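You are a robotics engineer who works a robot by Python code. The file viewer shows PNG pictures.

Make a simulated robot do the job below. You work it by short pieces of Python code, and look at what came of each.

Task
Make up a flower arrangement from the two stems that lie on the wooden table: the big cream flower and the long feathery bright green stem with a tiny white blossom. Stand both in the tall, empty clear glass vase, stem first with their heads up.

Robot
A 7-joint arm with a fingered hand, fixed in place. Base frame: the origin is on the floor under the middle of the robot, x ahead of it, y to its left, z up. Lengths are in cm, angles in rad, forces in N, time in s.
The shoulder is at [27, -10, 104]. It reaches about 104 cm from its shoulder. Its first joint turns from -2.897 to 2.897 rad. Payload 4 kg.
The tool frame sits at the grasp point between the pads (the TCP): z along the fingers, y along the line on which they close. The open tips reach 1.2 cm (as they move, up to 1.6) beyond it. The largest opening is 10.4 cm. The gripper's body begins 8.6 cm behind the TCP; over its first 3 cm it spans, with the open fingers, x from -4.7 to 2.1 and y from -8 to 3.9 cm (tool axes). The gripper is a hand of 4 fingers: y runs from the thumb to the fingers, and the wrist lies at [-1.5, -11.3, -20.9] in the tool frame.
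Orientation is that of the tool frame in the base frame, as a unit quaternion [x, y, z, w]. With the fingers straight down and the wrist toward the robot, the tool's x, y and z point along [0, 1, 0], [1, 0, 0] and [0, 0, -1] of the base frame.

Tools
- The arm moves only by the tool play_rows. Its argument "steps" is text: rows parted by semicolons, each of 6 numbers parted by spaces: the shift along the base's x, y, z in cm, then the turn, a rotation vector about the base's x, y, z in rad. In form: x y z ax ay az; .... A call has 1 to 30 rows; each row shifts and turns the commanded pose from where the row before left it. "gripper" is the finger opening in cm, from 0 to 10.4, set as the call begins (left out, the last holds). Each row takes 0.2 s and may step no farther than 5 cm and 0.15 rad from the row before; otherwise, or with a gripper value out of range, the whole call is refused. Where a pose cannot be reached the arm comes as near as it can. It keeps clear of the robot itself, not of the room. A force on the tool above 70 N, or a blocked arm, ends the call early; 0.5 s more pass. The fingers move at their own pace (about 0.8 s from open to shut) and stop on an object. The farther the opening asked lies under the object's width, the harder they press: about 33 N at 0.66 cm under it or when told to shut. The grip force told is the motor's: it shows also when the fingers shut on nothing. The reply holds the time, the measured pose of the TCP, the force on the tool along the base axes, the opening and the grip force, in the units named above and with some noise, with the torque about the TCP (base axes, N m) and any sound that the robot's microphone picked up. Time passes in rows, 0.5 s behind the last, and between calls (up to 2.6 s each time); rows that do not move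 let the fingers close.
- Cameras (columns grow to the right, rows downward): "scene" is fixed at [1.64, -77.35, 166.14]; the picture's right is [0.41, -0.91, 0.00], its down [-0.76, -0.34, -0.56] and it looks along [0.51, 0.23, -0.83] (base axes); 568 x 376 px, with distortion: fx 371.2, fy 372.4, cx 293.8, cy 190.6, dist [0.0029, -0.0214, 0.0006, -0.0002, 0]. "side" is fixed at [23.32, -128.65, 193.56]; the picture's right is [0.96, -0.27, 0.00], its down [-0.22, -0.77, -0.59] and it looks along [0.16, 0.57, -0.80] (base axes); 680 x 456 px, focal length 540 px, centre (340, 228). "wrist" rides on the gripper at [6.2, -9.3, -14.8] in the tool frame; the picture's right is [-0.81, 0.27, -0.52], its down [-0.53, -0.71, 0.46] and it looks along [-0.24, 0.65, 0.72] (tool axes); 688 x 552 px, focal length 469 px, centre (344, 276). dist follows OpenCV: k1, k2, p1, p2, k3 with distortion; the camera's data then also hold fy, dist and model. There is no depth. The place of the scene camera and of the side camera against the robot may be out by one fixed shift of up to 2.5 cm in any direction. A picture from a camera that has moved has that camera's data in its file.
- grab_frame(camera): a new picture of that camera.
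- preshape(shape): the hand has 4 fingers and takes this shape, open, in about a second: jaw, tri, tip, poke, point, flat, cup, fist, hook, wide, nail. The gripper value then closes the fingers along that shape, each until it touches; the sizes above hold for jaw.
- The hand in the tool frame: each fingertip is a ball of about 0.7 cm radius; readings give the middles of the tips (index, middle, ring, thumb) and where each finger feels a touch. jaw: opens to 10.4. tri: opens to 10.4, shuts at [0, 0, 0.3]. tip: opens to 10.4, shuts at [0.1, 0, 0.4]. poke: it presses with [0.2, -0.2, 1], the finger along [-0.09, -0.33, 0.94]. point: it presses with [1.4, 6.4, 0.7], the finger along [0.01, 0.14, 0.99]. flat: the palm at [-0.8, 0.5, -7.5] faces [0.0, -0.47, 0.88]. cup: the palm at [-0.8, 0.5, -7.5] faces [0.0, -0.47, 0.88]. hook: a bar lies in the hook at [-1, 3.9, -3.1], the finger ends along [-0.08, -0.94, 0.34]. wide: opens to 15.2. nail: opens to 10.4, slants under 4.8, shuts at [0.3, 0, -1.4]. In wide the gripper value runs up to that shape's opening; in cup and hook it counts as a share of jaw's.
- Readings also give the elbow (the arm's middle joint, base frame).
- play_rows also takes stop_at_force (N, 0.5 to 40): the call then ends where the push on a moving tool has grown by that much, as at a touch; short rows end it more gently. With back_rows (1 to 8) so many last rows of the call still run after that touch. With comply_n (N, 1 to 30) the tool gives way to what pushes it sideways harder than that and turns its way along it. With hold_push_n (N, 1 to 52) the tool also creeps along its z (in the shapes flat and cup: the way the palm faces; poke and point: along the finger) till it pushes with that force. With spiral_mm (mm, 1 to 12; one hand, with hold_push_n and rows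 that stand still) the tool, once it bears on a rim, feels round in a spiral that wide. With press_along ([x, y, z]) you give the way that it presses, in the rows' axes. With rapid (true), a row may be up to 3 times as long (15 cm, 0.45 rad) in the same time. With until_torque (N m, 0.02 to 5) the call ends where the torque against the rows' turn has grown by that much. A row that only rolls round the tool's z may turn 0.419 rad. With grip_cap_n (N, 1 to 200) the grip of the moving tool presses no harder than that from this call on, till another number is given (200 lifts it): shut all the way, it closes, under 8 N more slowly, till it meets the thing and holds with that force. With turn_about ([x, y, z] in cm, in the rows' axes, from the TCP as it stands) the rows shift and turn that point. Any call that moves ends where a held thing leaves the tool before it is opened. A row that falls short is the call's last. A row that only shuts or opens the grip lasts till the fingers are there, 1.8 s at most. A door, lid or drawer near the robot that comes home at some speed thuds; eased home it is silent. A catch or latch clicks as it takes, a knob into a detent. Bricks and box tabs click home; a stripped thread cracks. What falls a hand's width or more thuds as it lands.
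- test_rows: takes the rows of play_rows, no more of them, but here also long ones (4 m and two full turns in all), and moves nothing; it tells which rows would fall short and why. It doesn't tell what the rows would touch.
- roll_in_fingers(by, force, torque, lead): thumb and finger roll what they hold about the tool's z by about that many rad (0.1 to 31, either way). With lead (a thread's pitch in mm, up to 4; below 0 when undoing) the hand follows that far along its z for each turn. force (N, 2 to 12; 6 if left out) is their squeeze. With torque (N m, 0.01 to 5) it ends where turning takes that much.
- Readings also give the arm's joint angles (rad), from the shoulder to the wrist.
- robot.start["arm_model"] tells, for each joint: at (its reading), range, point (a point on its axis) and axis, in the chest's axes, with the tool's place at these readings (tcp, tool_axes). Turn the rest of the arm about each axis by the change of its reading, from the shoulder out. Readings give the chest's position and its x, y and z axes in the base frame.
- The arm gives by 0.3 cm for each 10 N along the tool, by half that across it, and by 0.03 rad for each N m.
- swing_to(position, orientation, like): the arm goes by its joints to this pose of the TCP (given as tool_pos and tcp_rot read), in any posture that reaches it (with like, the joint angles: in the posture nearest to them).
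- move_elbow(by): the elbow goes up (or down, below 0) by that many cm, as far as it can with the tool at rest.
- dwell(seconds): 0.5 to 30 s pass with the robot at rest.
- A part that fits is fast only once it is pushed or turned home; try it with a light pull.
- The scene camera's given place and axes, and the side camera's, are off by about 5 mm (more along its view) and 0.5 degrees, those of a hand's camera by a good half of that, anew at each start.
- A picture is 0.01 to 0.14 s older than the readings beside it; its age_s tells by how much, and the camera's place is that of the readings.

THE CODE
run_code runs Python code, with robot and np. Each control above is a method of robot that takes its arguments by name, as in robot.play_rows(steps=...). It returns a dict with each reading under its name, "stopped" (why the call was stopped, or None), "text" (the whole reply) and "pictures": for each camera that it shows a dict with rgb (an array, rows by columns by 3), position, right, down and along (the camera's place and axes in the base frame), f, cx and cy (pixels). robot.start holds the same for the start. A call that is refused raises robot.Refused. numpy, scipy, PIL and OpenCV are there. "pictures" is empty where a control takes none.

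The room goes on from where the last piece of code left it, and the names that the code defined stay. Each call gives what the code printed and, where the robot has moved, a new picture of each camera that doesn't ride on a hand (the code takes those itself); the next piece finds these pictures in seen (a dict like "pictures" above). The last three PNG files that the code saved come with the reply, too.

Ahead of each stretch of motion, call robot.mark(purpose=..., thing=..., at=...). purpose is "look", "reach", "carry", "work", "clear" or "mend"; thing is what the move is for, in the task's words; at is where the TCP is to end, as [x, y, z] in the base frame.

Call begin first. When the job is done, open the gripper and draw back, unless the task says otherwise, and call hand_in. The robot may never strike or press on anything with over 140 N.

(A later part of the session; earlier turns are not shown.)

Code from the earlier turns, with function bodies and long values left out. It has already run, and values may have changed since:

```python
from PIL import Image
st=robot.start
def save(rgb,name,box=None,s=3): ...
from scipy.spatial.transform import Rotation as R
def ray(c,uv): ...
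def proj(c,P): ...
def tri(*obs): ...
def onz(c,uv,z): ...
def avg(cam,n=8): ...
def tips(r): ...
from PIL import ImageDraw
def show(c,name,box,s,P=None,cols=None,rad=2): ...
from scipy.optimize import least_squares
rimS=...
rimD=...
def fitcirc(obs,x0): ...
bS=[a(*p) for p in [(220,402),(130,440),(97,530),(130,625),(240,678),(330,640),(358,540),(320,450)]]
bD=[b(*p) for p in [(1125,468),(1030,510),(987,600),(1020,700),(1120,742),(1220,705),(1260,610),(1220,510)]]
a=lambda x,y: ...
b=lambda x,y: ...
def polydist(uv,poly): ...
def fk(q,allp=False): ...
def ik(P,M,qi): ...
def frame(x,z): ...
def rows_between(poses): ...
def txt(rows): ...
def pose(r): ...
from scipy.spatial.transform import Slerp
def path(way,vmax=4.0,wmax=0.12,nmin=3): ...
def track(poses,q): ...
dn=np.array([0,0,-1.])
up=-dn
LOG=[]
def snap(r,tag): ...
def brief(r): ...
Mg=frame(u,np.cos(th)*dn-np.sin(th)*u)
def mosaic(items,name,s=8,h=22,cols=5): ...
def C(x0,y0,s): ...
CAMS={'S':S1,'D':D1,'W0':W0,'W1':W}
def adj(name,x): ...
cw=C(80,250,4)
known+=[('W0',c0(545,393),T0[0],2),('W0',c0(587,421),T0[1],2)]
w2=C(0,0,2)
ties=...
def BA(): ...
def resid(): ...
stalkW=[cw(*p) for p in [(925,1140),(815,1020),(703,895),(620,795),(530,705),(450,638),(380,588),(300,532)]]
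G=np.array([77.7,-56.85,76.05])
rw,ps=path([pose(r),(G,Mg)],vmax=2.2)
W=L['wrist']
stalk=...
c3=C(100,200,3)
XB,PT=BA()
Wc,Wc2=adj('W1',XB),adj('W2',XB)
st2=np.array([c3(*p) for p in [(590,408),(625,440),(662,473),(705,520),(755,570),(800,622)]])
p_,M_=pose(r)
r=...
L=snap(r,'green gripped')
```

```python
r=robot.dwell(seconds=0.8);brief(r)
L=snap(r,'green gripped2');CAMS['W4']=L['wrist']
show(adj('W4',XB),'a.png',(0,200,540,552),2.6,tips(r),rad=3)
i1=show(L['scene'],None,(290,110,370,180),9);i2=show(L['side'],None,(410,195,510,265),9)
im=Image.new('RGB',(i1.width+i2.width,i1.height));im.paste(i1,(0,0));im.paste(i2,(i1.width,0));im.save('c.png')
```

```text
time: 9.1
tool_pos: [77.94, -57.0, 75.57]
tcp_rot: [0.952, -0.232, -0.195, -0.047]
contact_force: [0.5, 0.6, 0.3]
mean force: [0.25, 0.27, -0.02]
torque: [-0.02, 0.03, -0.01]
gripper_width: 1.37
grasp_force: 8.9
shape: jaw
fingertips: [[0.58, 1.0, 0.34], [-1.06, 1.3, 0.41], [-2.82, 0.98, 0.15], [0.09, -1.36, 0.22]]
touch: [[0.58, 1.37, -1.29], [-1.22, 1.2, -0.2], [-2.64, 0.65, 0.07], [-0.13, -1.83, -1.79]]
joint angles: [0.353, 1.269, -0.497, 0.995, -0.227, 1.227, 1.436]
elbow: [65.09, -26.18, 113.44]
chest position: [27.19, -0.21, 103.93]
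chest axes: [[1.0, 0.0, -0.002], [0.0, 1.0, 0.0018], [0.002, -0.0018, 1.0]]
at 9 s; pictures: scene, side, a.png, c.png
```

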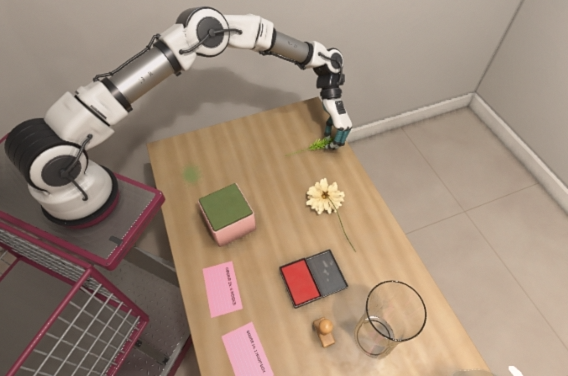

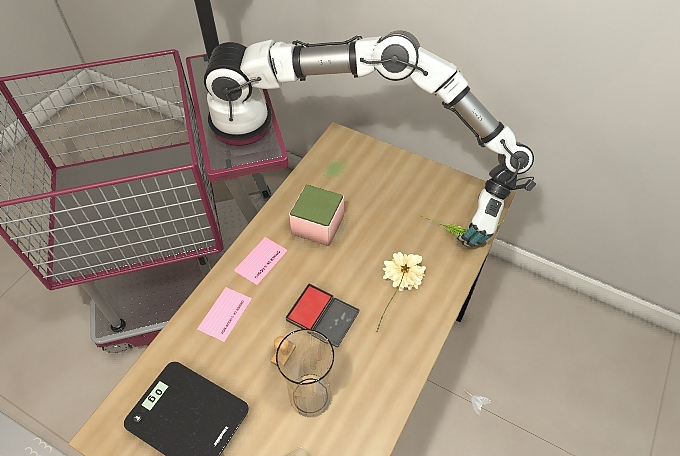

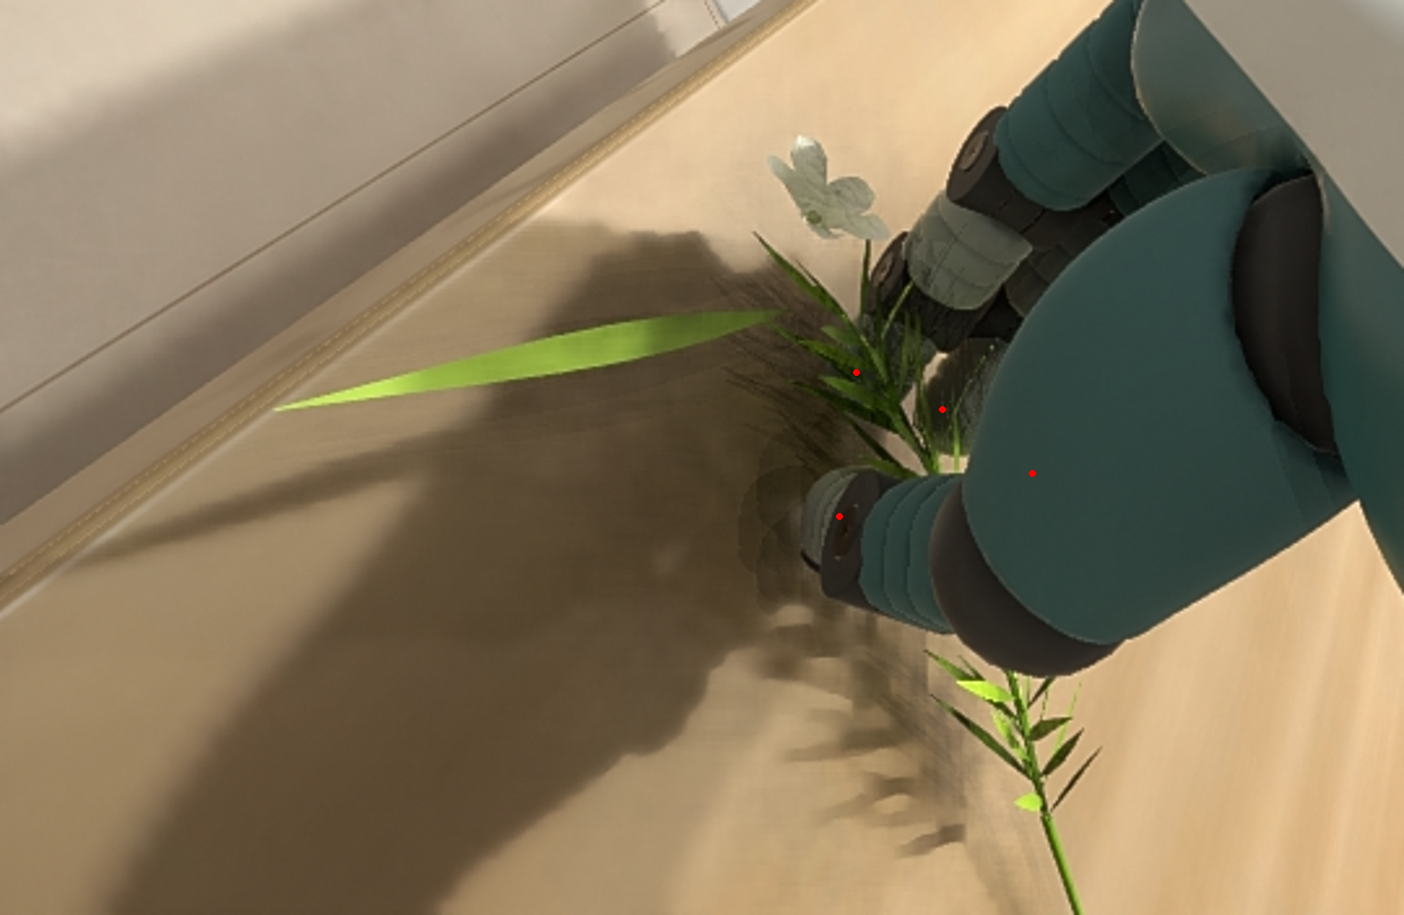

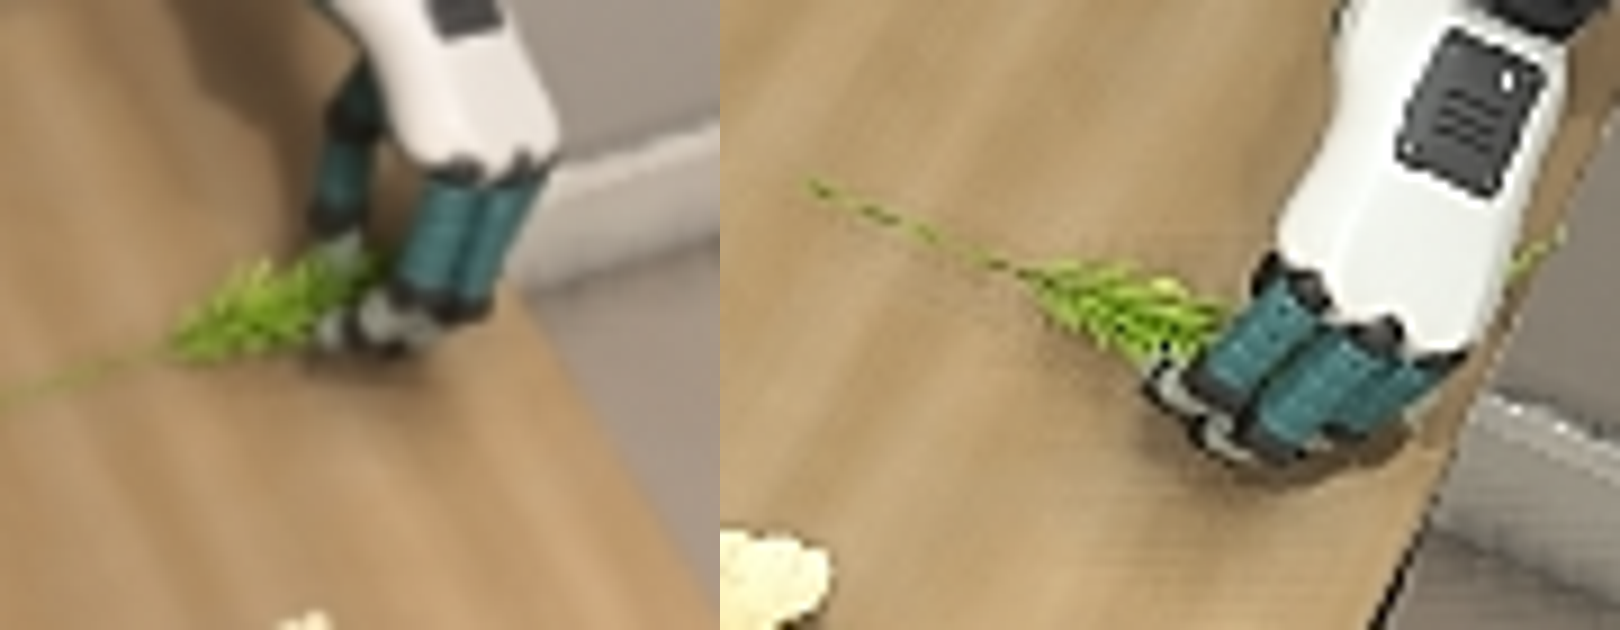

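```python
Sc,Dc,W4=adj('S',XB),adj('D',XB),adj('W4',XB)
c26=C(0,200,2.6);d9=lambda x,y:C(410,195,9)(x-720,y);s9=C(290,110,9)
model={k:PT[k] for k in ['gfoot','gstart','blossom','leaf','leafnear']}
obs=[('gfoot',Dc,d9(805,183),.7),('gstart',Dc,d9(1020,273),1),('gstart',W4,c26(1044,812),2),('gstart',Sc,s9(165,352),1),('blossom',W4,c26(828,192),4),('leaf',W4,c26(268,411),2),('leaf',Dc,d9(1567,230),1),('leafnear',W4,c26(790,314),3)]
def fitpose(model,obs,x0=None,c0=None):
    c0=np.mean(list(model.values()),0)
    def tf(x,P): return R.from_rotvec(x[3:]).apply(P-c0)+c0+x[:3]
    def f(x): return np.concatenate([(proj(c,tf(x,model[k]))[0]-uv)/sg for k,c,uv,sg in obs])
    s=least_squares(f,np.zeros(6) if x0 is None else x0);print('res',s.fun)
    return {k:tf(s.x,model[k]) for k in model},s.x
now,xx=fitpose(model,obs);print(xx)
p_,M_=pose(r)
inh={k:M_.T@(v-p_) for k,v in now.items()}
for k in now: print(k,now[k],inh[k])
show(L['scene'],'a.png',(270,120,360,180),12)
```

```text
res [ 0.25 -0.16  0.3   0.17  0.01 -0.2   0.68 -0.43  1.36 -0.57  0.05  0.04
 -0.44  0.6  -1.06  0.96]
[ 1.15  0.23  1.39  0.21 -0.26 -0.23]
gfoot [ 68.72 -45.75  74.43] [-11.84  -5.75   6.29]
gstart [ 73.3  -51.41  75.4 ] [-6.08 -2.83  2.78]
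blossom [ 81.29 -59.62  77.6 ] [ 3.05  0.79 -3.51]
leaf [ 88.12 -55.8   77.66] [ 6.98 -5.75 -5.26]
leafnear [ 80.76 -58.16  76.11] [ 2.58 -0.26 -1.69]
at 9 s; pictures: a.png
```

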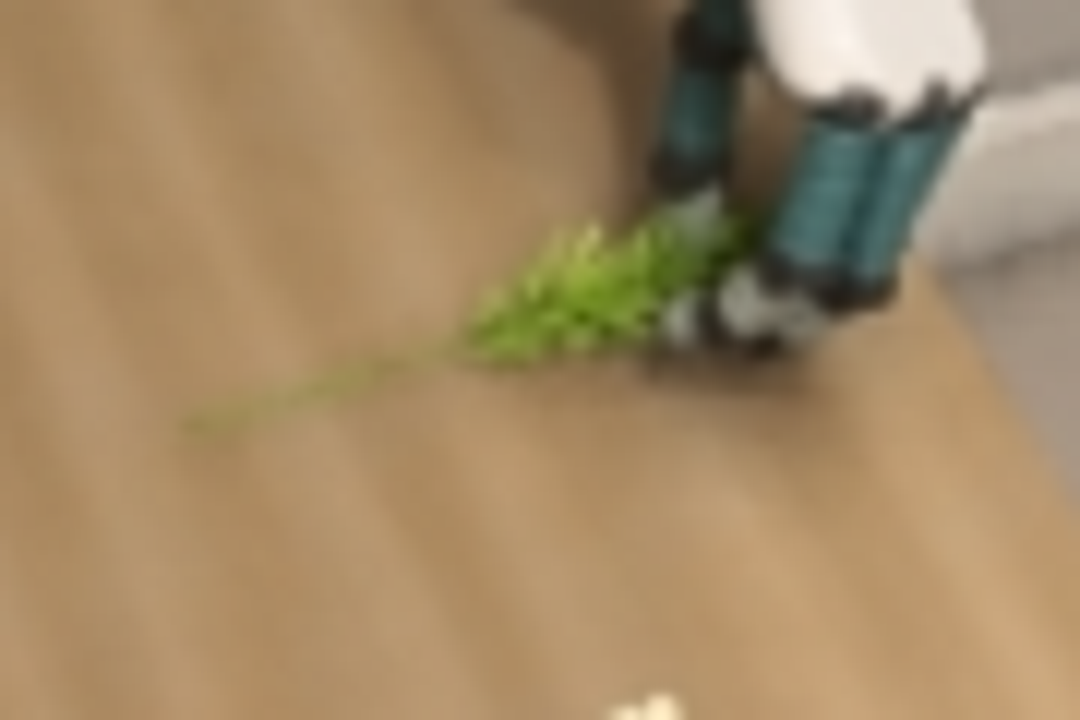

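```python
def hand_spheres(wd):
    h=wd/2+0.72;S=[]
    def seg(a,b,ra,rb,n=5):
        for t in np.linspace(0,1,n): S.append(np.r_[np.array(a)*(1-t)+np.array(b)*t,ra*(1-t)+rb*t])
    for xt,xk,zt in [(0.6,1.2,0.4),(-1.1,-1.1,0.35),(-2.75,-3.5,0.05)]:
        tip=np.array([xt,h,zt]);dip=np.array([xt*.8+xk*.2,h+1.1-0.08*h,zt-1.4]);pip=np.array([xt*.5+xk*.5,3.0+0.5*h,-3.2]);kn=np.array([xk,2.9,-7.3])
        seg(tip,dip,0.72,0.85,3);seg(dip,pip,0.85,1.0,3);seg(pip,kn,1.0,1.15)
    tip=np.array([0,-h,0.25]);ip=np.array([0,-h-0.7+0.15*h,-1.9]);mcp=np.array([0,-2.2-0.4*h,-5]);cmc=np.array([-0.2,-3.6,-9.3])
    seg(tip,ip,0.72,0.95,3);seg(ip,mcp,0.95,1.2,4);seg(mcp,cmc,1.2,1.9)
    for x in (-3.1,-1.3,0.5): seg([x,2.2,-8],[x,-4.5,-12],1.6,1.7)
    seg([-1.4,-5.2,-12.8],[-1.5,-11.3,-20.9],3.8,4.5)
    S.append([6.2,-9.3,-14.8,2.5])
    return np.array(S)
def drawhand(c,box,s,p,M,wd,extra=None):
    im=show(c,None,box,s,extra);d=ImageDraw.Draw(im)
    for x,y,z,rr in hand_spheres(wd):
        P=p+M@np.array([x,y,z]);Z=(P-c['position'])@c['along']
        if Z<3: continue
        uu,vv=proj(c,P)[0];X=(uu+.5-box[0])*s;Y=(vv+.5-box[1])*s;q=rr*c['f']/Z*s
        d.ellipse([X-q,Y-q,X+q,Y+q],outline='yellow')
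    return im
def cal(c,k):
    CAMS['tmp']=c
    if k in 'SD':
        old=CAMS[k];CAMS[k]=c;o=adj(k,XB);CAMS[k]=old
    else: o=adj('tmp',XB)
    del CAMS['tmp'];return o
l=LOG[0];p1,M1=pose(l['r'])
i1=drawhand(cal(l['scene'],'S'),(305,30,385,135),8,p1,M1,5.93);i2=drawhand(cal(l['side'],'D'),(455,130,565,235),8,p1,M1,5.93)
im=Image.new('RGB',(i1.width+i2.width,i1.height));im.paste(i1,(0,0));im.paste(i2,(i1.width,0));im.save('a.png')
i1=drawhand(Sc,(135,0,215,60),9,*pose(st),10.35);i2=drawhand(Dc,(365,0,445,60),9,*pose(st),10.35)
im=Image.new('RGB',(i1.width+i2.width,i1.height));im.paste(i1,(0,0));im.paste(i2,(i1.width,0));im.save('b.png')
xr,_=fitcirc([(Sc,rimS),(Dc,rimD)],[28,-86,96,6]);print(xr)
VC=xr[:2].copy();RIMZ=xr[2]
ang=np.linspace(0,2*np.pi,40,endpoint=False)
circ=lambda z,rr:np.c_[VC[0]+rr*np.cos(ang),VC[1]+rr*np.sin(ang),np.full(40,z)]
Pv=np.r_[circ(RIMZ,5.36),circ(89,4.8),circ(83,4.6),circ(76,4.6)]
cols=['red']*40+['blue']*40+['green']*40+['magenta']*40
i1=show(Sc,None,(345,270,435,370),6,Pv,cols,1);i2=show(Dc,None,(260,320,350,425),6,Pv,cols,1);i3=show(adj('W1',XB),None,(540,130,660,230),5,Pv,cols,1)
im=Image.new('RGB',(i1.width+i2.width+i3.width,i2.height));im.paste(i1,(0,0));im.paste(i2,(i1.width,0));im.paste(i3,(i1.width+i2.width,0));im.save('c.png')
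```

```text
[ 28.19 -86.07  95.45   5.37]
at 9 s; pictures: a.png, b.png, c.png
```

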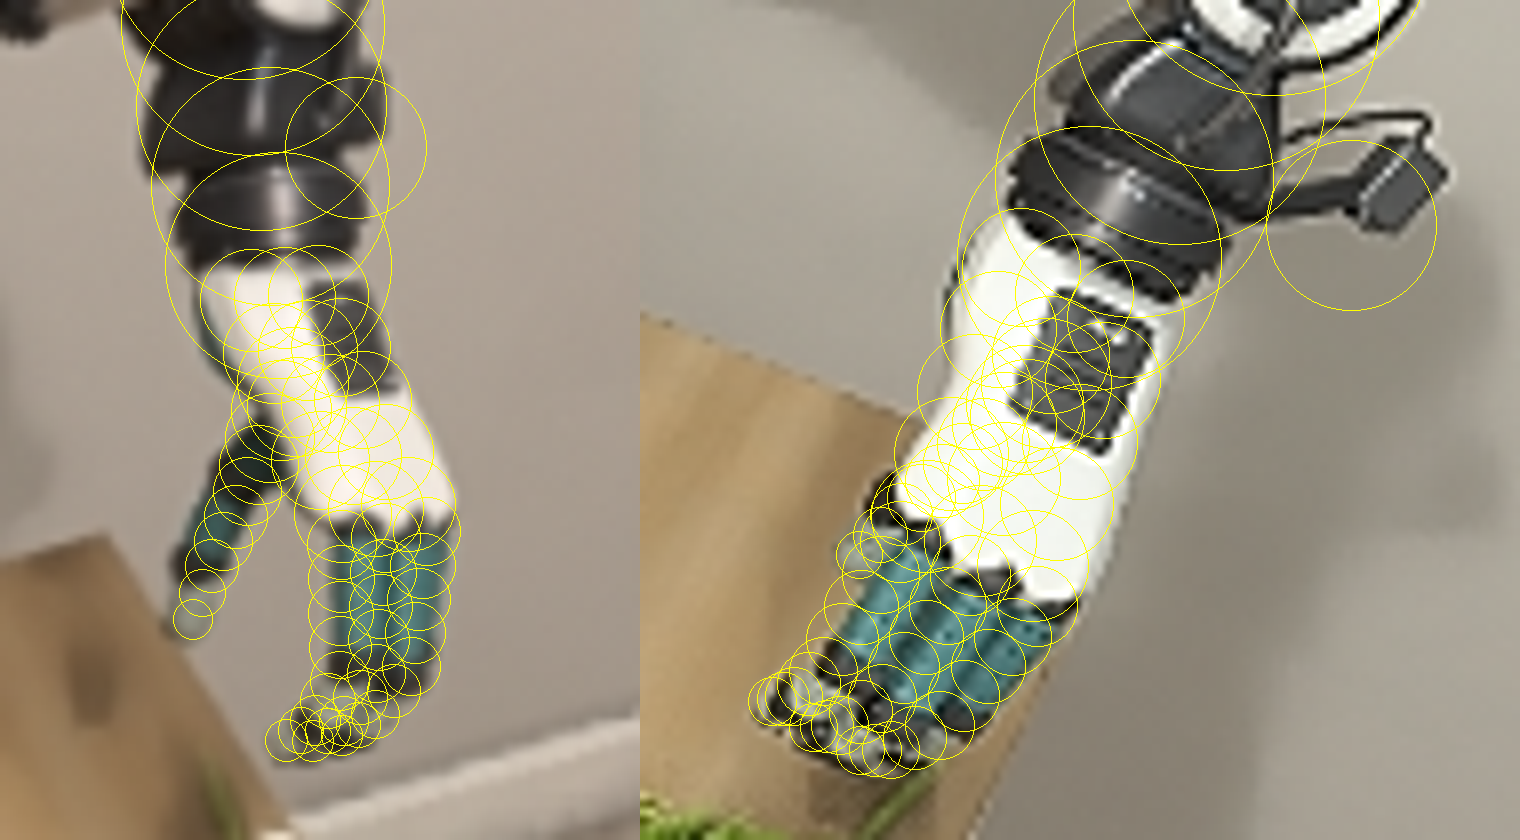

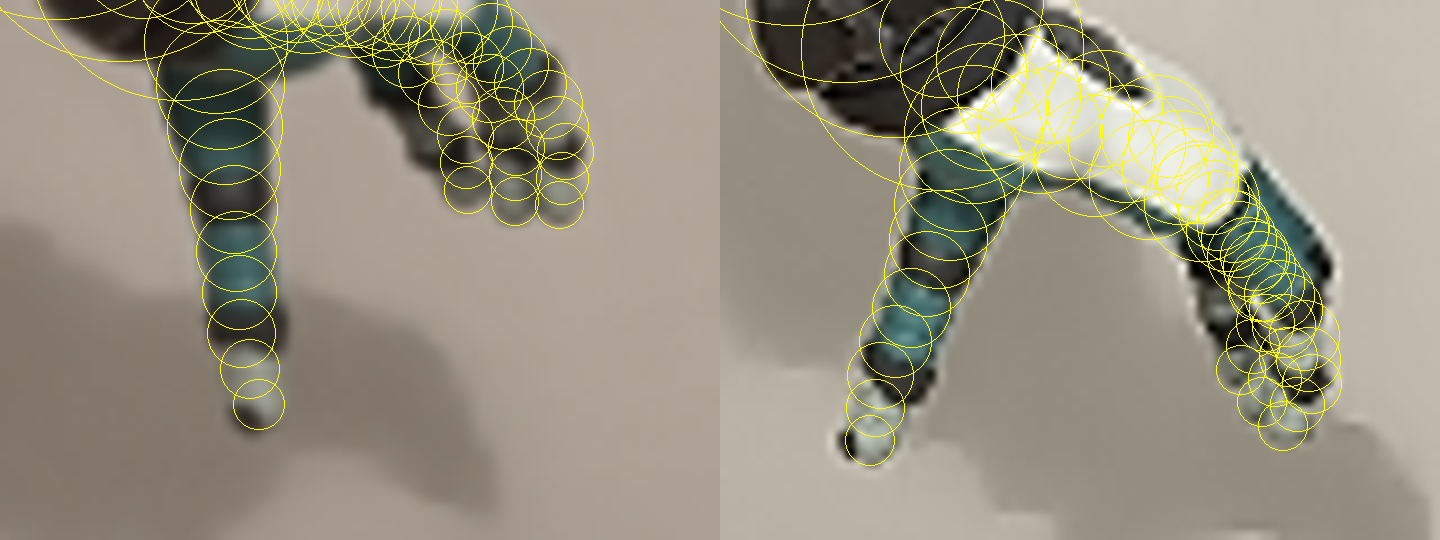

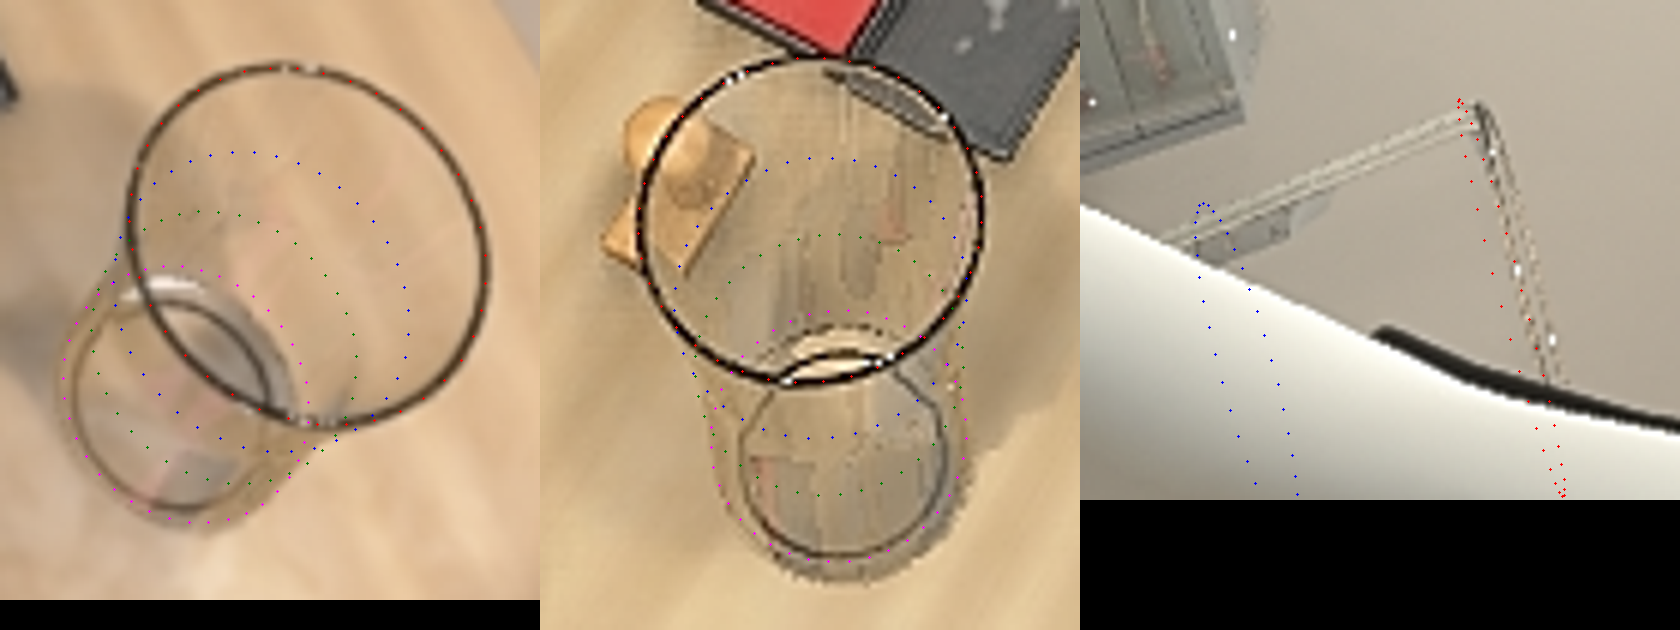

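```python
from scipy.optimize import minimize
RIMZ=95.9
prof=np.array([[74.6,4.0],[78,4.3],[84,4.0],[89,4.3],[92.5,4.75],[RIMZ,5.36]])
zz=np.linspace(74.6,RIMZ,60);pp=np.c_[np.interp(zz,prof[:,0],prof[:,1]),zz]
def vclear(S,p,M):
    P=p+S[:,:3]@M.T;rr=np.hypot(*(P[:,:2]-VC).T)
    return np.sqrt((rr[:,None]-pp[:,0])**2+(P[:,2:3]-pp[:,1])**2).min(1)-S[:,3]-0.2
def segS(a,b,ra,rb,n): return [np.r_[a*(1-t)+b*t,ra*(1-t)+rb*t] for t in np.linspace(0,1,n)]
def greenS(h): return np.array(segS(h['gfoot'],h['gstart'],.2,.2,8)+segS(h['gstart']+0.2*(h['blossom']-h['gstart']),h['blossom'],1.7,1.5,8)+segS(h['leafnear'],h['leaf'],.3,.3,6))
GS=greenS(inh);ax=inh['blossom']-inh['gfoot'];ax/=np.linalg.norm(ax)
def place_pose(az,lean,leandir,axis):
    # stem axis up, flange axis heading az, then leaned
    fl=np.array([0,.603,.7975]);h=fl-axis*(fl@axis);h/=np.linalg.norm(h)
    H=np.array([np.cos(az),np.sin(az),0]);M=np.c_[H,np.cross(up,H),up]@np.c_[h,np.cross(axis,h),axis].T
    d=np.array([np.cos(az+leandir),np.sin(az+leandir),0])
    return R.from_rotvec(np.cross(up,d)*lean).as_matrix()@M
qn=np.array(r['joint angles'])
for wd in (4.5,6):
  HS=np.r_[hand_spheres(1.4),hand_spheres(wd)]
  for az in (-90,-120):
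    def un(x): return np.r_[VC+x[:2],x[2]],place_pose(np.radians(az),x[3],x[4],ax)
    def cons(x):
        p,M=un(x);P=p+GS[:,:3]@M.T
        ins=np.where(P[:,2]<RIMZ,np.interp(P[:,2],prof[:,0],prof[:,1])-np.hypot(*(P[:,:2]-VC).T),5)
        return np.r_[vclear(HS,p,M)-1.0,vclear(GS,p,M)-0.7,ins-0.5]
    s=minimize(lambda x:(un(x)[0]+un(x)[1]@inh['gfoot'])[2],[0,0,101,0.1,0],constraints={'type':'ineq','fun':cons},method='SLSQP',bounds=[(-5,5),(-5,5),(90,110),(0,.4),(-1.5,1.5)])
    p,M=un(s.x);print(wd,az,s.success,s.x,'foot',p+M@inh['gfoot'],'g_t',M.T@dn,'wrist',p+M@[-1.5,-11.3,-20.9],ik(p,M,np.array([1.2,1,-.3,1.3,0,.3,1.3])))
```

```text
4.5 -90 True [ 1.21 -0.42 97.67  0.   -0.06] foot [ 29.02 -85.05  83.15] g_t [-0.78 -0.34  0.52] wrist [ 25.62 -63.69 103.39] (array([ 1.31,  0.75, -0.39,  1.89, -0.1 , -0.83,  1.25]), np.float64(0.006691576955350825))
4.5 -120 True [ 0.84 -0.97 97.67  0.   -0.06] foot [ 29.42 -85.6   83.15] g_t [-0.78 -0.34  0.52] wrist [ 37.16 -65.4  103.39] (array([ 0.66,  1.15, -1.13,  1.8 ,  0.66, -0.33,  1.42]), np.float64(0.007681537852102873))
6 -90 True [ 0.56 -0.25 98.32  0.   -0.08] foot [ 28.37 -84.88  83.81] g_t [-0.78 -0.34  0.52] wrist [ 24.97 -63.52 104.04] (array([ 1.32,  0.73, -0.38,  1.89, -0.12, -0.83,  1.25]), np.float64(0.0066863146589448835))
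6 -120 True [ 0.36 -0.5  98.32  0.   -0.08] foot [ 28.94 -85.13  83.81] g_t [-0.78 -0.34  0.52] wrist [ 36.68 -64.93 104.04] (array([ 0.66,  1.12, -1.12,  1.82,  0.65, -0.34,  1.4 ]), np.float64(0.007457566153291231))
at 9 s; pictures: none, as the robot has not moved
```

```python
az=-115
for wd in (4.5,6):
  HS=np.r_[hand_spheres(1.4),hand_spheres(wd)]
  for ld in (-1.5,-0.8,0,0.8,1.5,3.14):
    def un(x): return np.r_[VC+x[:2],x[2]],place_pose(np.radians(az),x[3],x[4],ax)
    def cons(x):
        p,M=un(x);P=p+GS[:,:3]@M.T
        ins=np.where(P[:,2]<RIMZ,np.interp(P[:,2],prof[:,0],prof[:,1])-np.hypot(*(P[:,:2]-VC).T),5)
        return np.r_[vclear(HS,p,M)-0.9,vclear(GS,p,M)-0.6,ins-0.5]
    s=minimize(lambda x:(un(x)[0]+un(x)[1]@inh['gfoot'])[2],[0,0,98,0.15,ld],constraints={'type':'ineq','fun':cons},method='SLSQP',bounds=[(-5,5),(-5,5),(90,110),(0.05,.4),(ld-.4,ld+.4)])
    p,M=un(s.x);print(wd,ld,s.success,s.x,'foot',p+M@inh['gfoot'],'g_t',M.T@dn)
```

```text
4.5 -1.5 True [ 1.   -1.19 97.69  0.05 -1.9 ] foot [ 29.98 -86.3   83.15] g_t [-0.81 -0.32  0.48]
4.5 -0.8 True [ 1.   -1.11 97.59  0.05 -0.4 ] foot [ 29.99 -85.23  83.15] g_t [-0.79 -0.3   0.54]
4.5 0 True [ 0.97 -0.93 97.44  0.05  0.4 ] foot [ 29.45 -84.81  83.02] g_t [-0.76 -0.32  0.56]
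4.5 0.8 True [ 0.91 -1.68 97.05  0.14  1.2 ] foot [ 28.02 -84.88  82.79] g_t [-0.69 -0.39  0.61]
4.5 1.5 True [ 0.89 -1.7  97.19  0.09  1.8 ] foot [ 28.1  -86.04  82.74] g_t [-0.73 -0.41  0.54]
4.5 3.14 True [ 0.87 -1.74 97.39  0.09  2.74] foot [ 28.36 -87.21  82.83] g_t [-0.77 -0.42  0.47]
6 -1.5 True [ 0.48 -0.4  98.25  0.05 -1.9 ] foot [ 29.46 -85.51  83.71] g_t [-0.81 -0.32  0.48]
6 -0.8 True [ 0.55 -0.62 98.26  0.05 -1.2 ] foot [ 29.73 -85.27  83.77] g_t [-0.81 -0.3   0.51]
6 0 True [ 0.46 -0.51 98.17  0.05  0.4 ] foot [ 28.94 -84.39  83.75] g_t [-0.76 -0.32  0.56]
6 0.8 True [ 0.42 -0.73 97.98  0.09  1.2 ] foot [ 27.95 -84.37  83.61] g_t [-0.72 -0.37  0.58]
6 1.5 True [ 0.28 -2.2  97.45  0.25  1.9 ] foot [ 25.17 -86.42  83.36] g_t [-0.63 -0.54  0.56]
6 3.14 True [ 0.25 -2.13 97.88  0.2   2.74] foot [ 26.58 -88.65  83.41] g_t [-0.75 -0.51  0.42]
at 9 s; pictures: none, as the robot has not moved
```

```python
Mp=place_pose(np.radians(-115),0.10,0.9,ax)
Prel=np.r_[VC+[0.85,-1.4],97.3]
Pab=np.r_[VC+[0.6,-1.8],114.0]
p_,M_=pose(r)
def sl(Ma,Mb,t): return Slerp([0,1],R.from_matrix([Ma,Mb]))(t).as_matrix()
way=[(p_,M_),(p_+[-0.5,0,7],M_),(np.array([63,-68,102.]),sl(M_,Mp,0.45)),(np.array([42,-81,114.]),sl(M_,Mp,0.88)),(Pab,Mp)]
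rw,ps=path(way,vmax=4.0)
t=track(ps,qn)
for (p,M),q in zip(ps,t): print(p,p+M@inh['gfoot'],round(vclear(GS,p,M).min(),1),q)
tr=robot.test_rows(steps=txt(rw));print(len(rw),tr['text'])
assert 'every row is in reach' in tr['text']
robot.mark(purpose='carry',thing='long feathery bright green stem',at=np.round(Prel,1).tolist())
r=robot.play_rows(steps=txt(rw));brief(r)
L=snap(r,'green over vase')
p_,M_=pose(r)
Pv=np.r_[circ(RIMZ,5.36),p_+np.array(list(inh.values()))@M_.T];cols=['red']*40+['blue']*5
show(cal(L['wrist'],'W'),'a.png',(0,0,688,552),2,Pv,cols)
i1=show(cal(L['scene'],'S'),None,(340,220,500,376),5,Pv,cols);i2=show(cal(L['side'],'D'),None,(240,250,380,420),5,Pv,cols)
im=Image.new('RGB',(i1.width+i2.width,i2.height));im.paste(i1,(0,0));im.paste(i2,(i1.width,0));im.save('c.png')
```

```text
[ 77.94 -57.    75.57] [ 68.72 -45.75  74.43] 51.1 [ 0.36  1.28 -0.5   0.98 -0.23  1.24  1.43  0.  ]
[ 77.92 -57.    76.91] [ 68.69 -45.75  75.78] 51.0 [ 0.36  1.26 -0.5   0.99 -0.23  1.24  1.42  0.  ]
[ 77.76 -57.    79.61] [ 68.53 -45.75  78.48] 50.9 [ 0.35  1.21 -0.5   1.01 -0.24  1.26  1.41  0.  ]
[ 77.33 -57.02  83.28] [ 68.17 -45.75  81.88] 50.7 [ 0.34  1.14 -0.52  1.06 -0.25  1.27  1.4   0.  ]
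[ 76.28 -57.64  86.69] [ 67.48 -46.32  84.02] 49.2 [ 0.3   1.07 -0.57  1.16 -0.27  1.2   1.46  0.  ]
[ 74.52 -58.98  89.95] [ 66.12 -47.71  86.02] 46.7 [ 0.27  0.99 -0.62  1.25 -0.29  1.13  1.51  0.  ]
[ 72.23 -60.82  93.04] [ 64.29 -49.72  87.89] 43.6 [ 0.25  0.93 -0.67  1.34 -0.32  1.05  1.56  0.  ]
[ 69.6  -62.95  95.94] [ 62.17 -52.11  89.6 ] 40.2 [ 0.24  0.87 -0.73  1.41 -0.35  0.97  1.61  0.  ]
[ 66.82 -65.16  98.63] [ 59.95 -54.69  91.14] 36.7 [ 0.23  0.83 -0.8   1.48 -0.39  0.89  1.65  0.  ]
[ 64.08 -67.23 101.07] [ 57.8  -57.24  92.49] 33.5 [ 0.23  0.79 -0.86  1.53 -0.42  0.81  1.71  0.  ]
[ 61.46 -69.06 103.33] [ 55.79 -59.6   93.78] 30.6 [ 0.22  0.77 -0.93  1.58 -0.44  0.74  1.76  0.  ]
[ 58.68 -70.91 105.7 ] [ 53.62 -62.05  95.27] 27.8 [ 0.21  0.75 -0.99  1.62 -0.47  0.66  1.81  0.  ]
[ 55.72 -72.81 108.06] [ 51.29 -64.62  96.83] 25.0 [ 0.22  0.73 -1.06  1.65 -0.49  0.58  1.85  0.  ]
[ 52.62 -74.75 110.23] [ 48.84 -67.3   98.27] 22.2 [ 0.23  0.72 -1.12  1.67 -0.5   0.5   1.89  0.  ]
[ 49.41 -76.69 112.06] [ 46.29 -70.05  99.45] 18.7 [ 0.25  0.73 -1.18  1.69 -0.51  0.41  1.94  0.  ]
[ 46.13 -78.63 113.36] [ 43.67 -72.85 100.19] 15.2 [ 0.28  0.75 -1.24  1.71 -0.5   0.32  1.99  0.  ]
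[ 42.81 -80.54 113.97] [ 41.02 -75.68 100.34] 11.6 [ 0.33  0.79 -1.29  1.73 -0.48  0.21  2.04  0.  ]
[ 39.44 -82.41 114.  ] [ 38.07 -78.15 100.11] 8.0 [ 0.39  0.82 -1.3   1.73 -0.46  0.12  2.07  0.  ]
[ 35.93 -84.27 114.  ] [ 34.9  -80.51  99.94] 4.9 [ 0.47  0.84 -1.3   1.73 -0.44  0.04  2.09  0.  ]
[ 32.37 -86.09 114.  ] [ 31.67 -82.83  99.8 ] 3.5 [ 0.55  0.86 -1.3   1.71 -0.43 -0.03  2.11  0.  ]
[ 29.97 -87.29 114.  ] [ 29.48 -84.37  99.71] 4.6 [ 0.61  0.88 -1.29  1.69 -0.42 -0.07  2.12  0.  ]
[ 28.79 -87.87 114.  ] [ 28.41 -85.11  99.68] 5.4 [ 0.64  0.89 -1.28  1.69 -0.41 -0.09  2.12  0.  ]
21 every row is in reach
fingertips at the last pose, as now bent (base frame): [[28.2, -88.7, 114.5], [27.2, -88.0, 113.3], [26.5, -86.9, 112.2], [30.0, -87.4, 113.4]]
time: 13.8
tool_pos: [28.76, -87.61, 113.79]
tcp_rot: [0.788, -0.419, 0.267, 0.364]
contact_force: [0.4, -0.6, -0.6]
torque: [0.02, -0.01, 0.02]
gripper_width: 0.87
grasp_force: 9.4
shape: jaw
fingertips: [[0.55, 0.56, 0.3], [-1.13, 0.78, 0.13], [-2.86, 0.91, -0.04], [-0.01, -1.26, 0.14]]
touch: [[0.72, 1.17, -1.94], [-1.33, 0.95, -0.51], [-2.7, 0.42, -0.08], [-0.15, -1.6, -2.3]]
joint angles: [0.625, 0.901, -1.316, 1.705, -0.529, -0.12, 2.262]
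elbow: [52.36, -33.39, 129.59]
joints allow a turn about the tool's z of: [2.618, -6.283]
chest position: [27.14, -0.26, 103.94]
chest axes: [[1.0, 0.0, -0.0016], [0.0, 1.0, 0.0022], [0.0016, -0.0022, 1.0]]
at 14 s; pictures: scene, side, a.png, c.png
```

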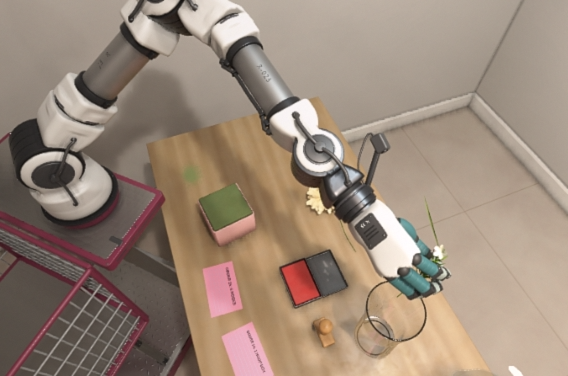

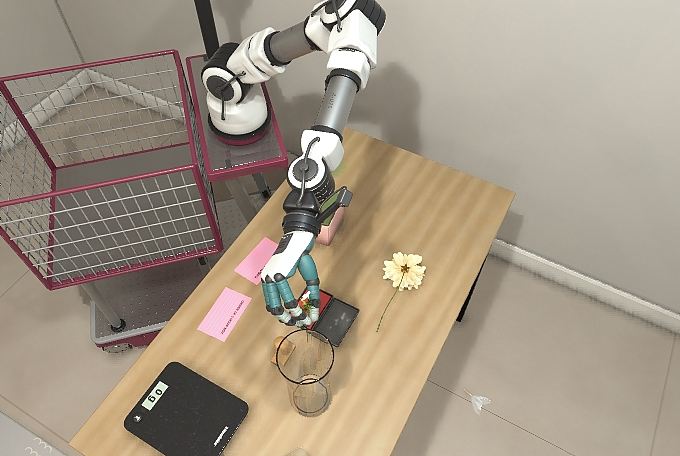

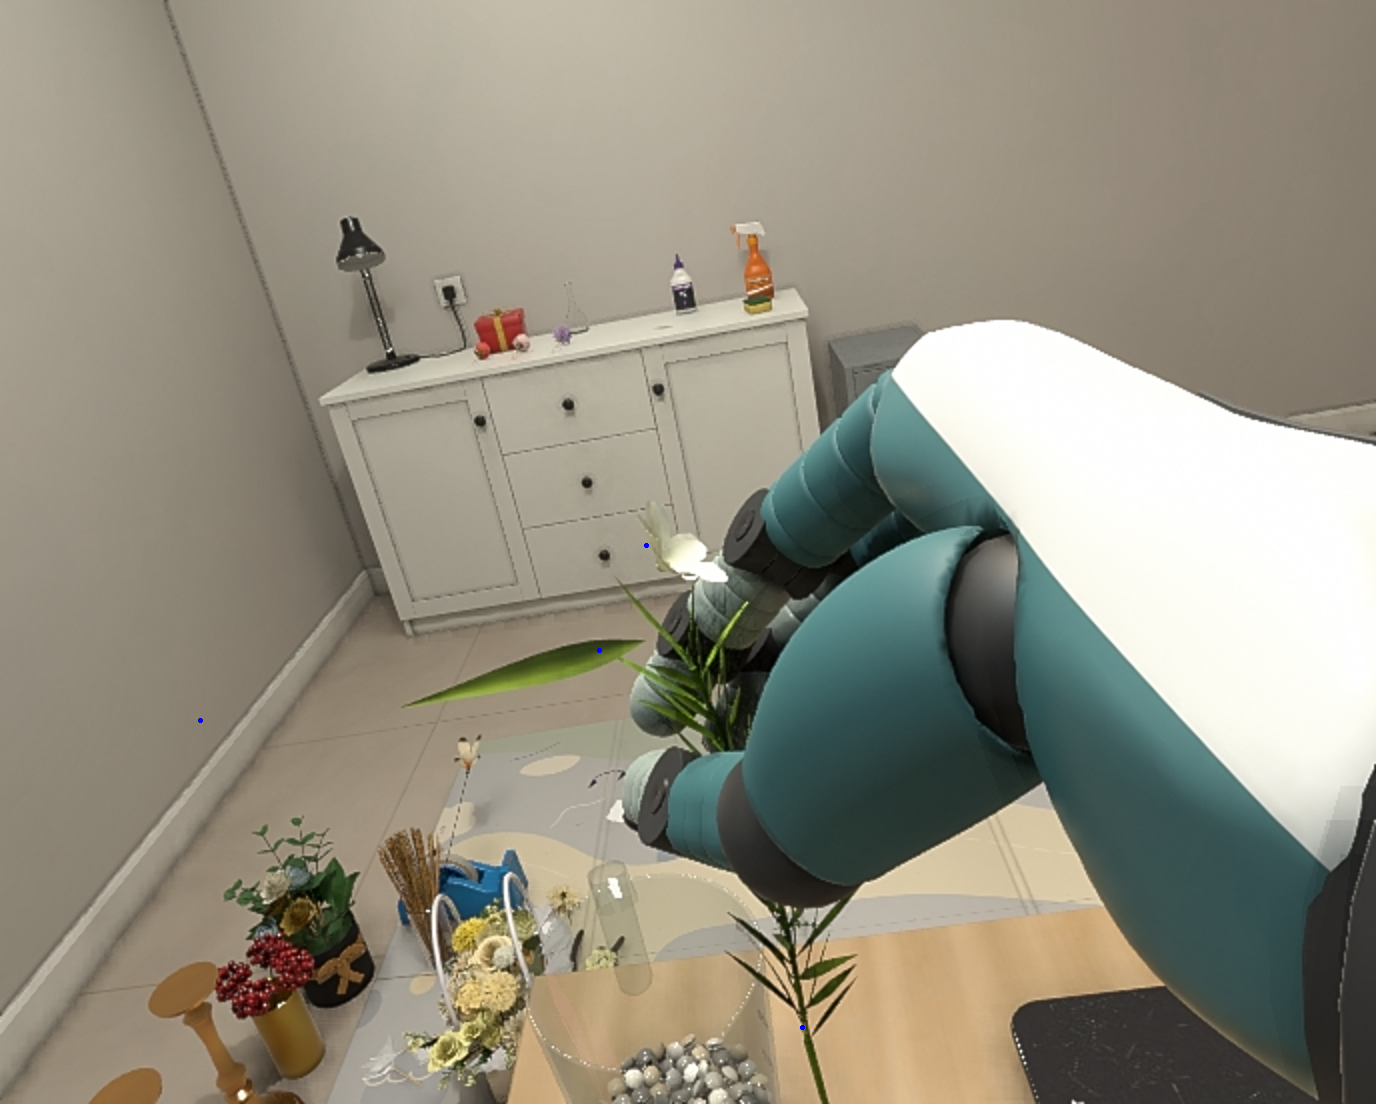

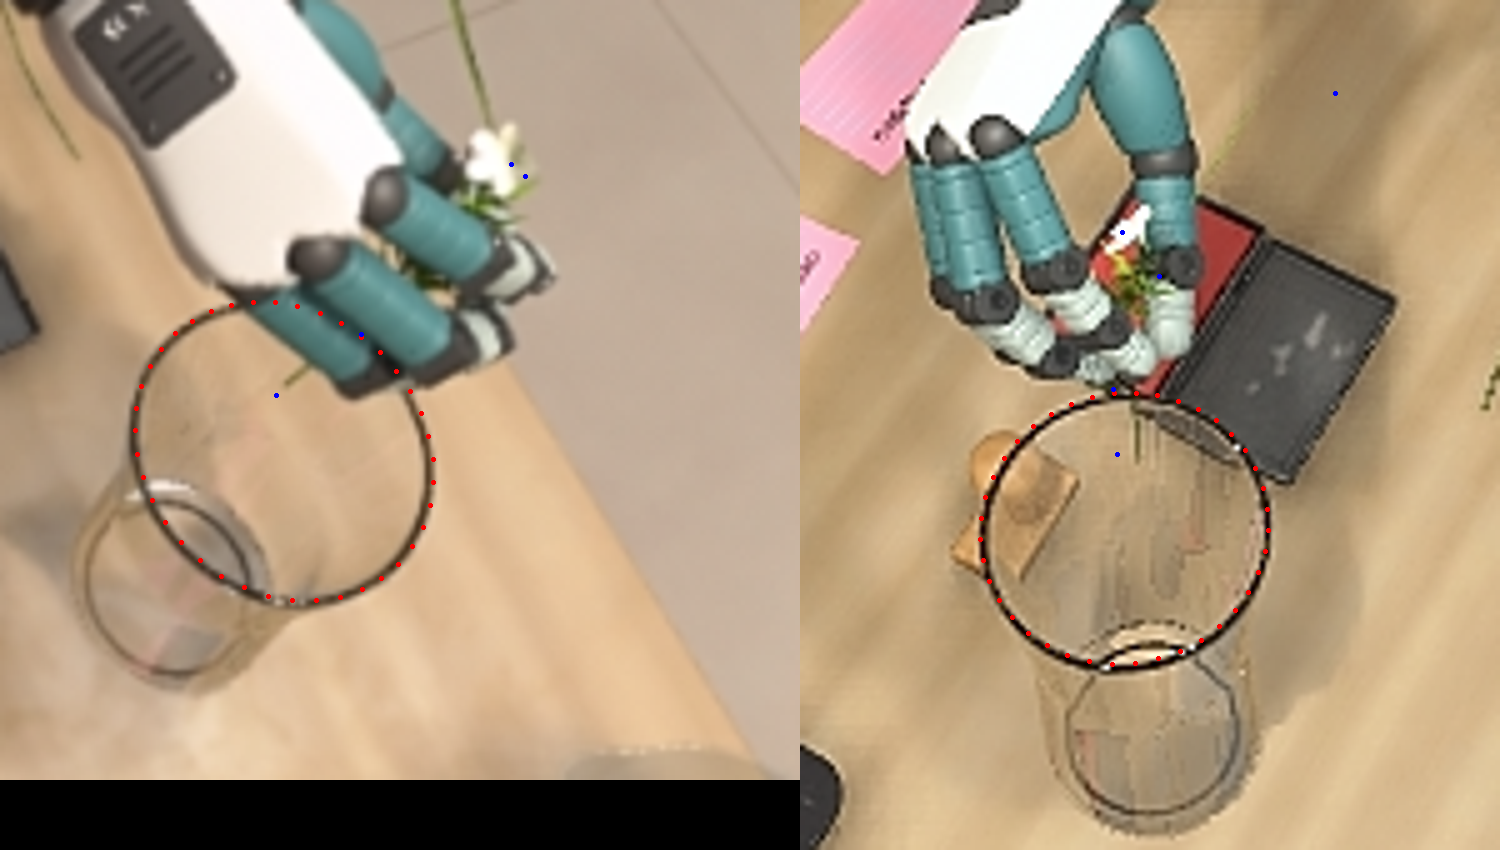

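```python
T2=tips(r)
i1=show(cal(L['scene'],'S'),None,(400,235,460,305),12,T2,None,3);i2=show(cal(L['side'],'D'),None,(270,280,335,350),12,T2,None,3)
im=Image.new('RGB',(i1.width+i2.width,i2.height));im.paste(i1,(0,0));im.paste(i2,(i1.width,0));im.save('c.png')
s5b=C(340,220,5);d5b=lambda x,y:C(240,250,5)(x-800,y)
Wn=cal(L['wrist'],'W')
obs=[('gfoot',Dc,d5b(1138,463),.7),('gfoot',Sc,s5b(284,386),.7),('gstart',Wn,w2(808,1040),2),('blossom',Wn,w2(680,550),5),('blossom',Sc,s5b(495,158),1),('blossom',Dc,d5b(1130,228),1),('leaf',Wn,w2(401,708),2),('leafnear',Wn,w2(646,641),3),('leaf',Sc,(425.5,198),1.5)]
mdl={k:p_+M_@v for k,v in inh.items()}
now,xx=fitpose(mdl,obs);print(xx)
inh={k:M_.T@(v-p_) for k,v in now.items()}
for k in now: print(k,now[k],inh[k])
```

```text
res [-2.01 -1.67  0.08  0.41 -2.56 -0.12  0.32 -0.44 -1.54  2.08 -4.43 -1.57
 -0.36 -0.19 -2.93  2.64 -1.26 -0.49]
[-0.17  0.68  0.01 -0.03 -0.06  0.24]
gfoot [ 28.84 -85.08  99.34] [-11.62  -6.09   6.55]
gstart [ 28.66 -85.87 106.65] [-6.05 -3.08  2.83]
blossom [ 28.89 -85.99 118.31] [ 2.59  0.85 -3.96]
leaf [ 35.47 -82.2  120.21] [ 5.53 -5.57 -7.34]
leafnear [ 30.04 -86.63 116.61] [ 2.23 -0.48 -2.3 ]
at 14 s; pictures: c.png
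```

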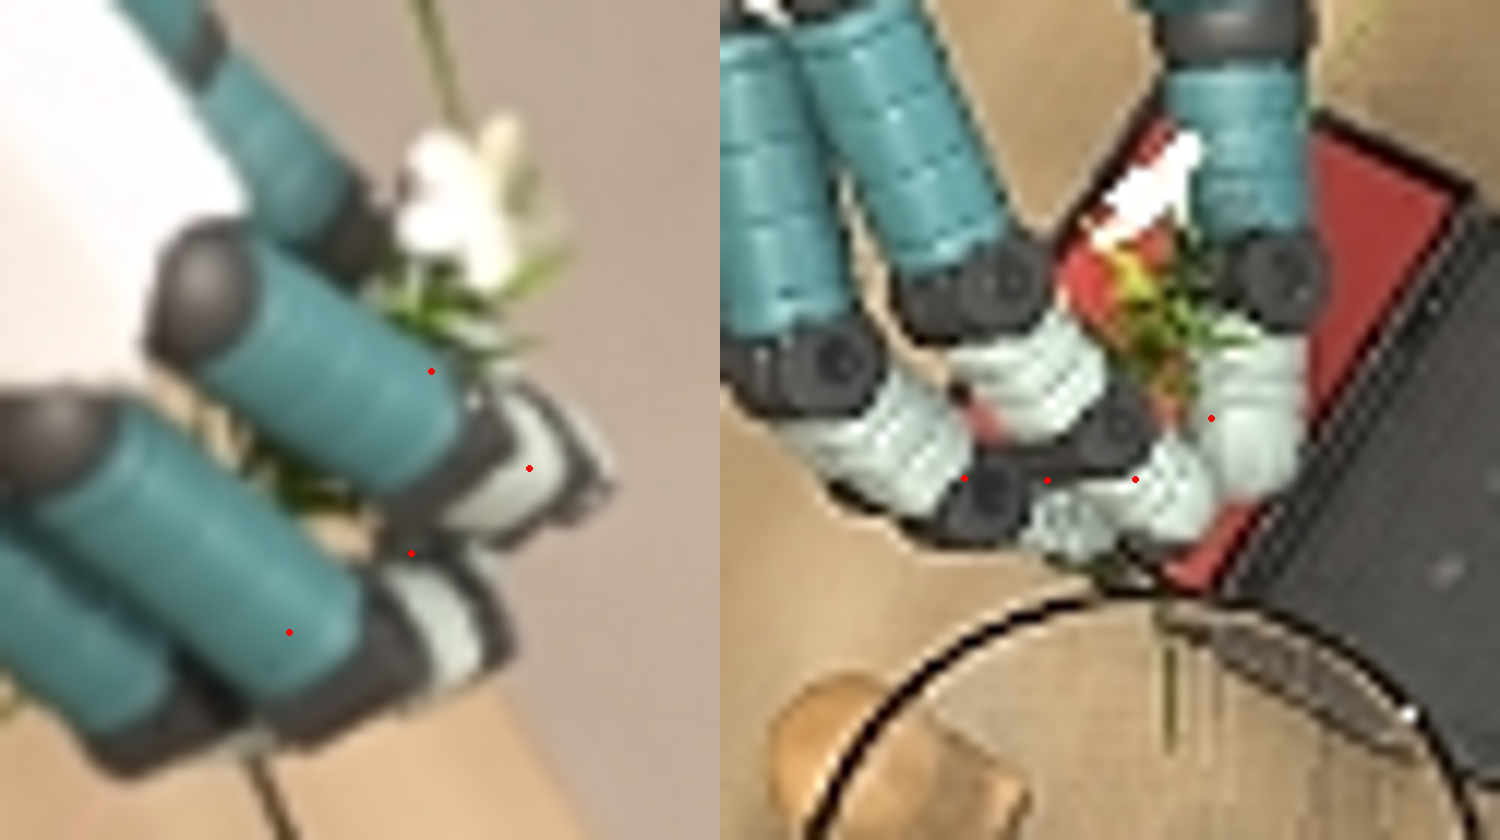

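```python
d12=lambda x,y:C(270,280,12)(x-720,y);s12=C(400,235,12)
CAMS['W5']=L['wrist']
known+=[('D',d12(1247,450),T2[3],0.7),('D',d12(1168,495),T2[0],0.7),('D',d12(1075,518),T2[1],1.0),('S',s12(560,482),T2[0],1.5)]
ties['bl2']=([('W5',w2(680,550)),('S',s12(470,200)),('D',d12(1147,190))],None)
ties['gf2']=([('D',d12(1171,752)),('S',s5b(284,386))],None)
XB,PT=BA()
Sc,Dc=adj('S',XB),adj('D',XB)
xr,e=fitcirc([(Sc,rimS),(Dc,rimD)],[28,-86,96,6]);print(xr,e,fitcirc([(Sc,bS),(Dc,bD)],[28,-86,74,4]))
for c,uv,P,sg in known: print(c,proj(adj(c,XB),P)[0]-uv,end='; ')
VC=xr[:2].copy()
Pv=circ(xr[2],5.36)
show(adj('W1',XB),'a.png',(540,130,660,230),7,Pv)
```

```text
cost 19.584707950208397 173 max 2.4574968563212947 table 73.91809215121592 0.22671994584881308
[ 0.09  1.76 -2.09  0.4  -0.23 -0.32] [-0.75  0.15 -0.78] [-0.38  0.43  0.16] [-0.34 -0.05 -0.07] [-0.04 -0.2  -0.29] [-0.24 -0.04 -0.01]
c1a [ 31.5  -46.92  73.96] [0.18 0.2  0.24]
c1b [ 21.84 -55.12  73.96] [0.19 0.17 0.23]
c1c [ 16.89 -49.29  73.98] [0.2  0.19 0.23]
c1d [ 26.68 -41.03  73.97] [0.18 0.22 0.24]
c2a [ 19.96 -58.46  73.97] [0.19 0.18 0.24]
c2d [ 14.21 -53.48  73.97] [0.21 0.19 0.23]
tfar [ 97.96 -45.16  73.92] [0.28 0.22 0.24]
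tnear [55.59 -3.24 73.92] [0.21 0.3  0.24]
leaf [ 87.04 -53.76  73.85] [0.23 0.17 0.25]
gfoot [ 65.57 -48.7   74.41] [0.24 0.12 0.16]
blossom [ 81.67 -58.7   76.24] [0.13 0.08 0.13]
gstart [ 71.55 -52.97  74.99] [0.14 0.11 0.16]
ffoot [ 46.73 -75.39  74.08] [0.21 0.18 0.47]
fcentre [ 58.29 -62.21  76.88] [0.25 0.22 0.48]
p1 [ 34.3  -59.22  75.44] [0.2  0.23 0.52]
p2 [ 44.32 -69.09  74.69] [0.21 0.2  0.48]
leafnear [ 80.46 -57.76  74.74] [0.27 0.11 0.29]
lf1 [ 80.16 -59.19  76.22] [0.26 0.12 0.25]
lf2 [ 78.66 -55.27  75.99] [0.27 0.09 0.25]
bl2 [ 29.1  -85.86 118.34] [0.09 0.1  0.08]
gf2 [ 28.77 -84.88  99.16] [0.13 0.12 0.27]
[ 27.88 -85.82  95.77   5.36] 0.07139389544790668 (array([ 27.97, -85.8 ,  73.79,   3.8 ]), np.float64(0.049420721132088695))
S [0.29 0.35]; D [-0.16  0.31]; S [ 0.36 -0.13]; D [0.06 0.36]; S [0.35 0.09]; D [-0.41  0.52]; S [-0.11  0.19]; D [-0.31 -0.36]; S [ 0.08 -0.34]; S [ 0.45 -0.56]; D [-0.21 -0.41]; D [ 0.39 -0.  ]; W1 [-0.74 -0.32]; W1 [-0.99 -1.62]; W0 [3.36 2.35]; W0 [ 2.76 -0.5 ]; D [-0.33 -0.28]; D [-0.02  1.19]; D [ 0.35 -0.74]; S [-0.5  -1.48];
at 14 s; pictures: a.png
```

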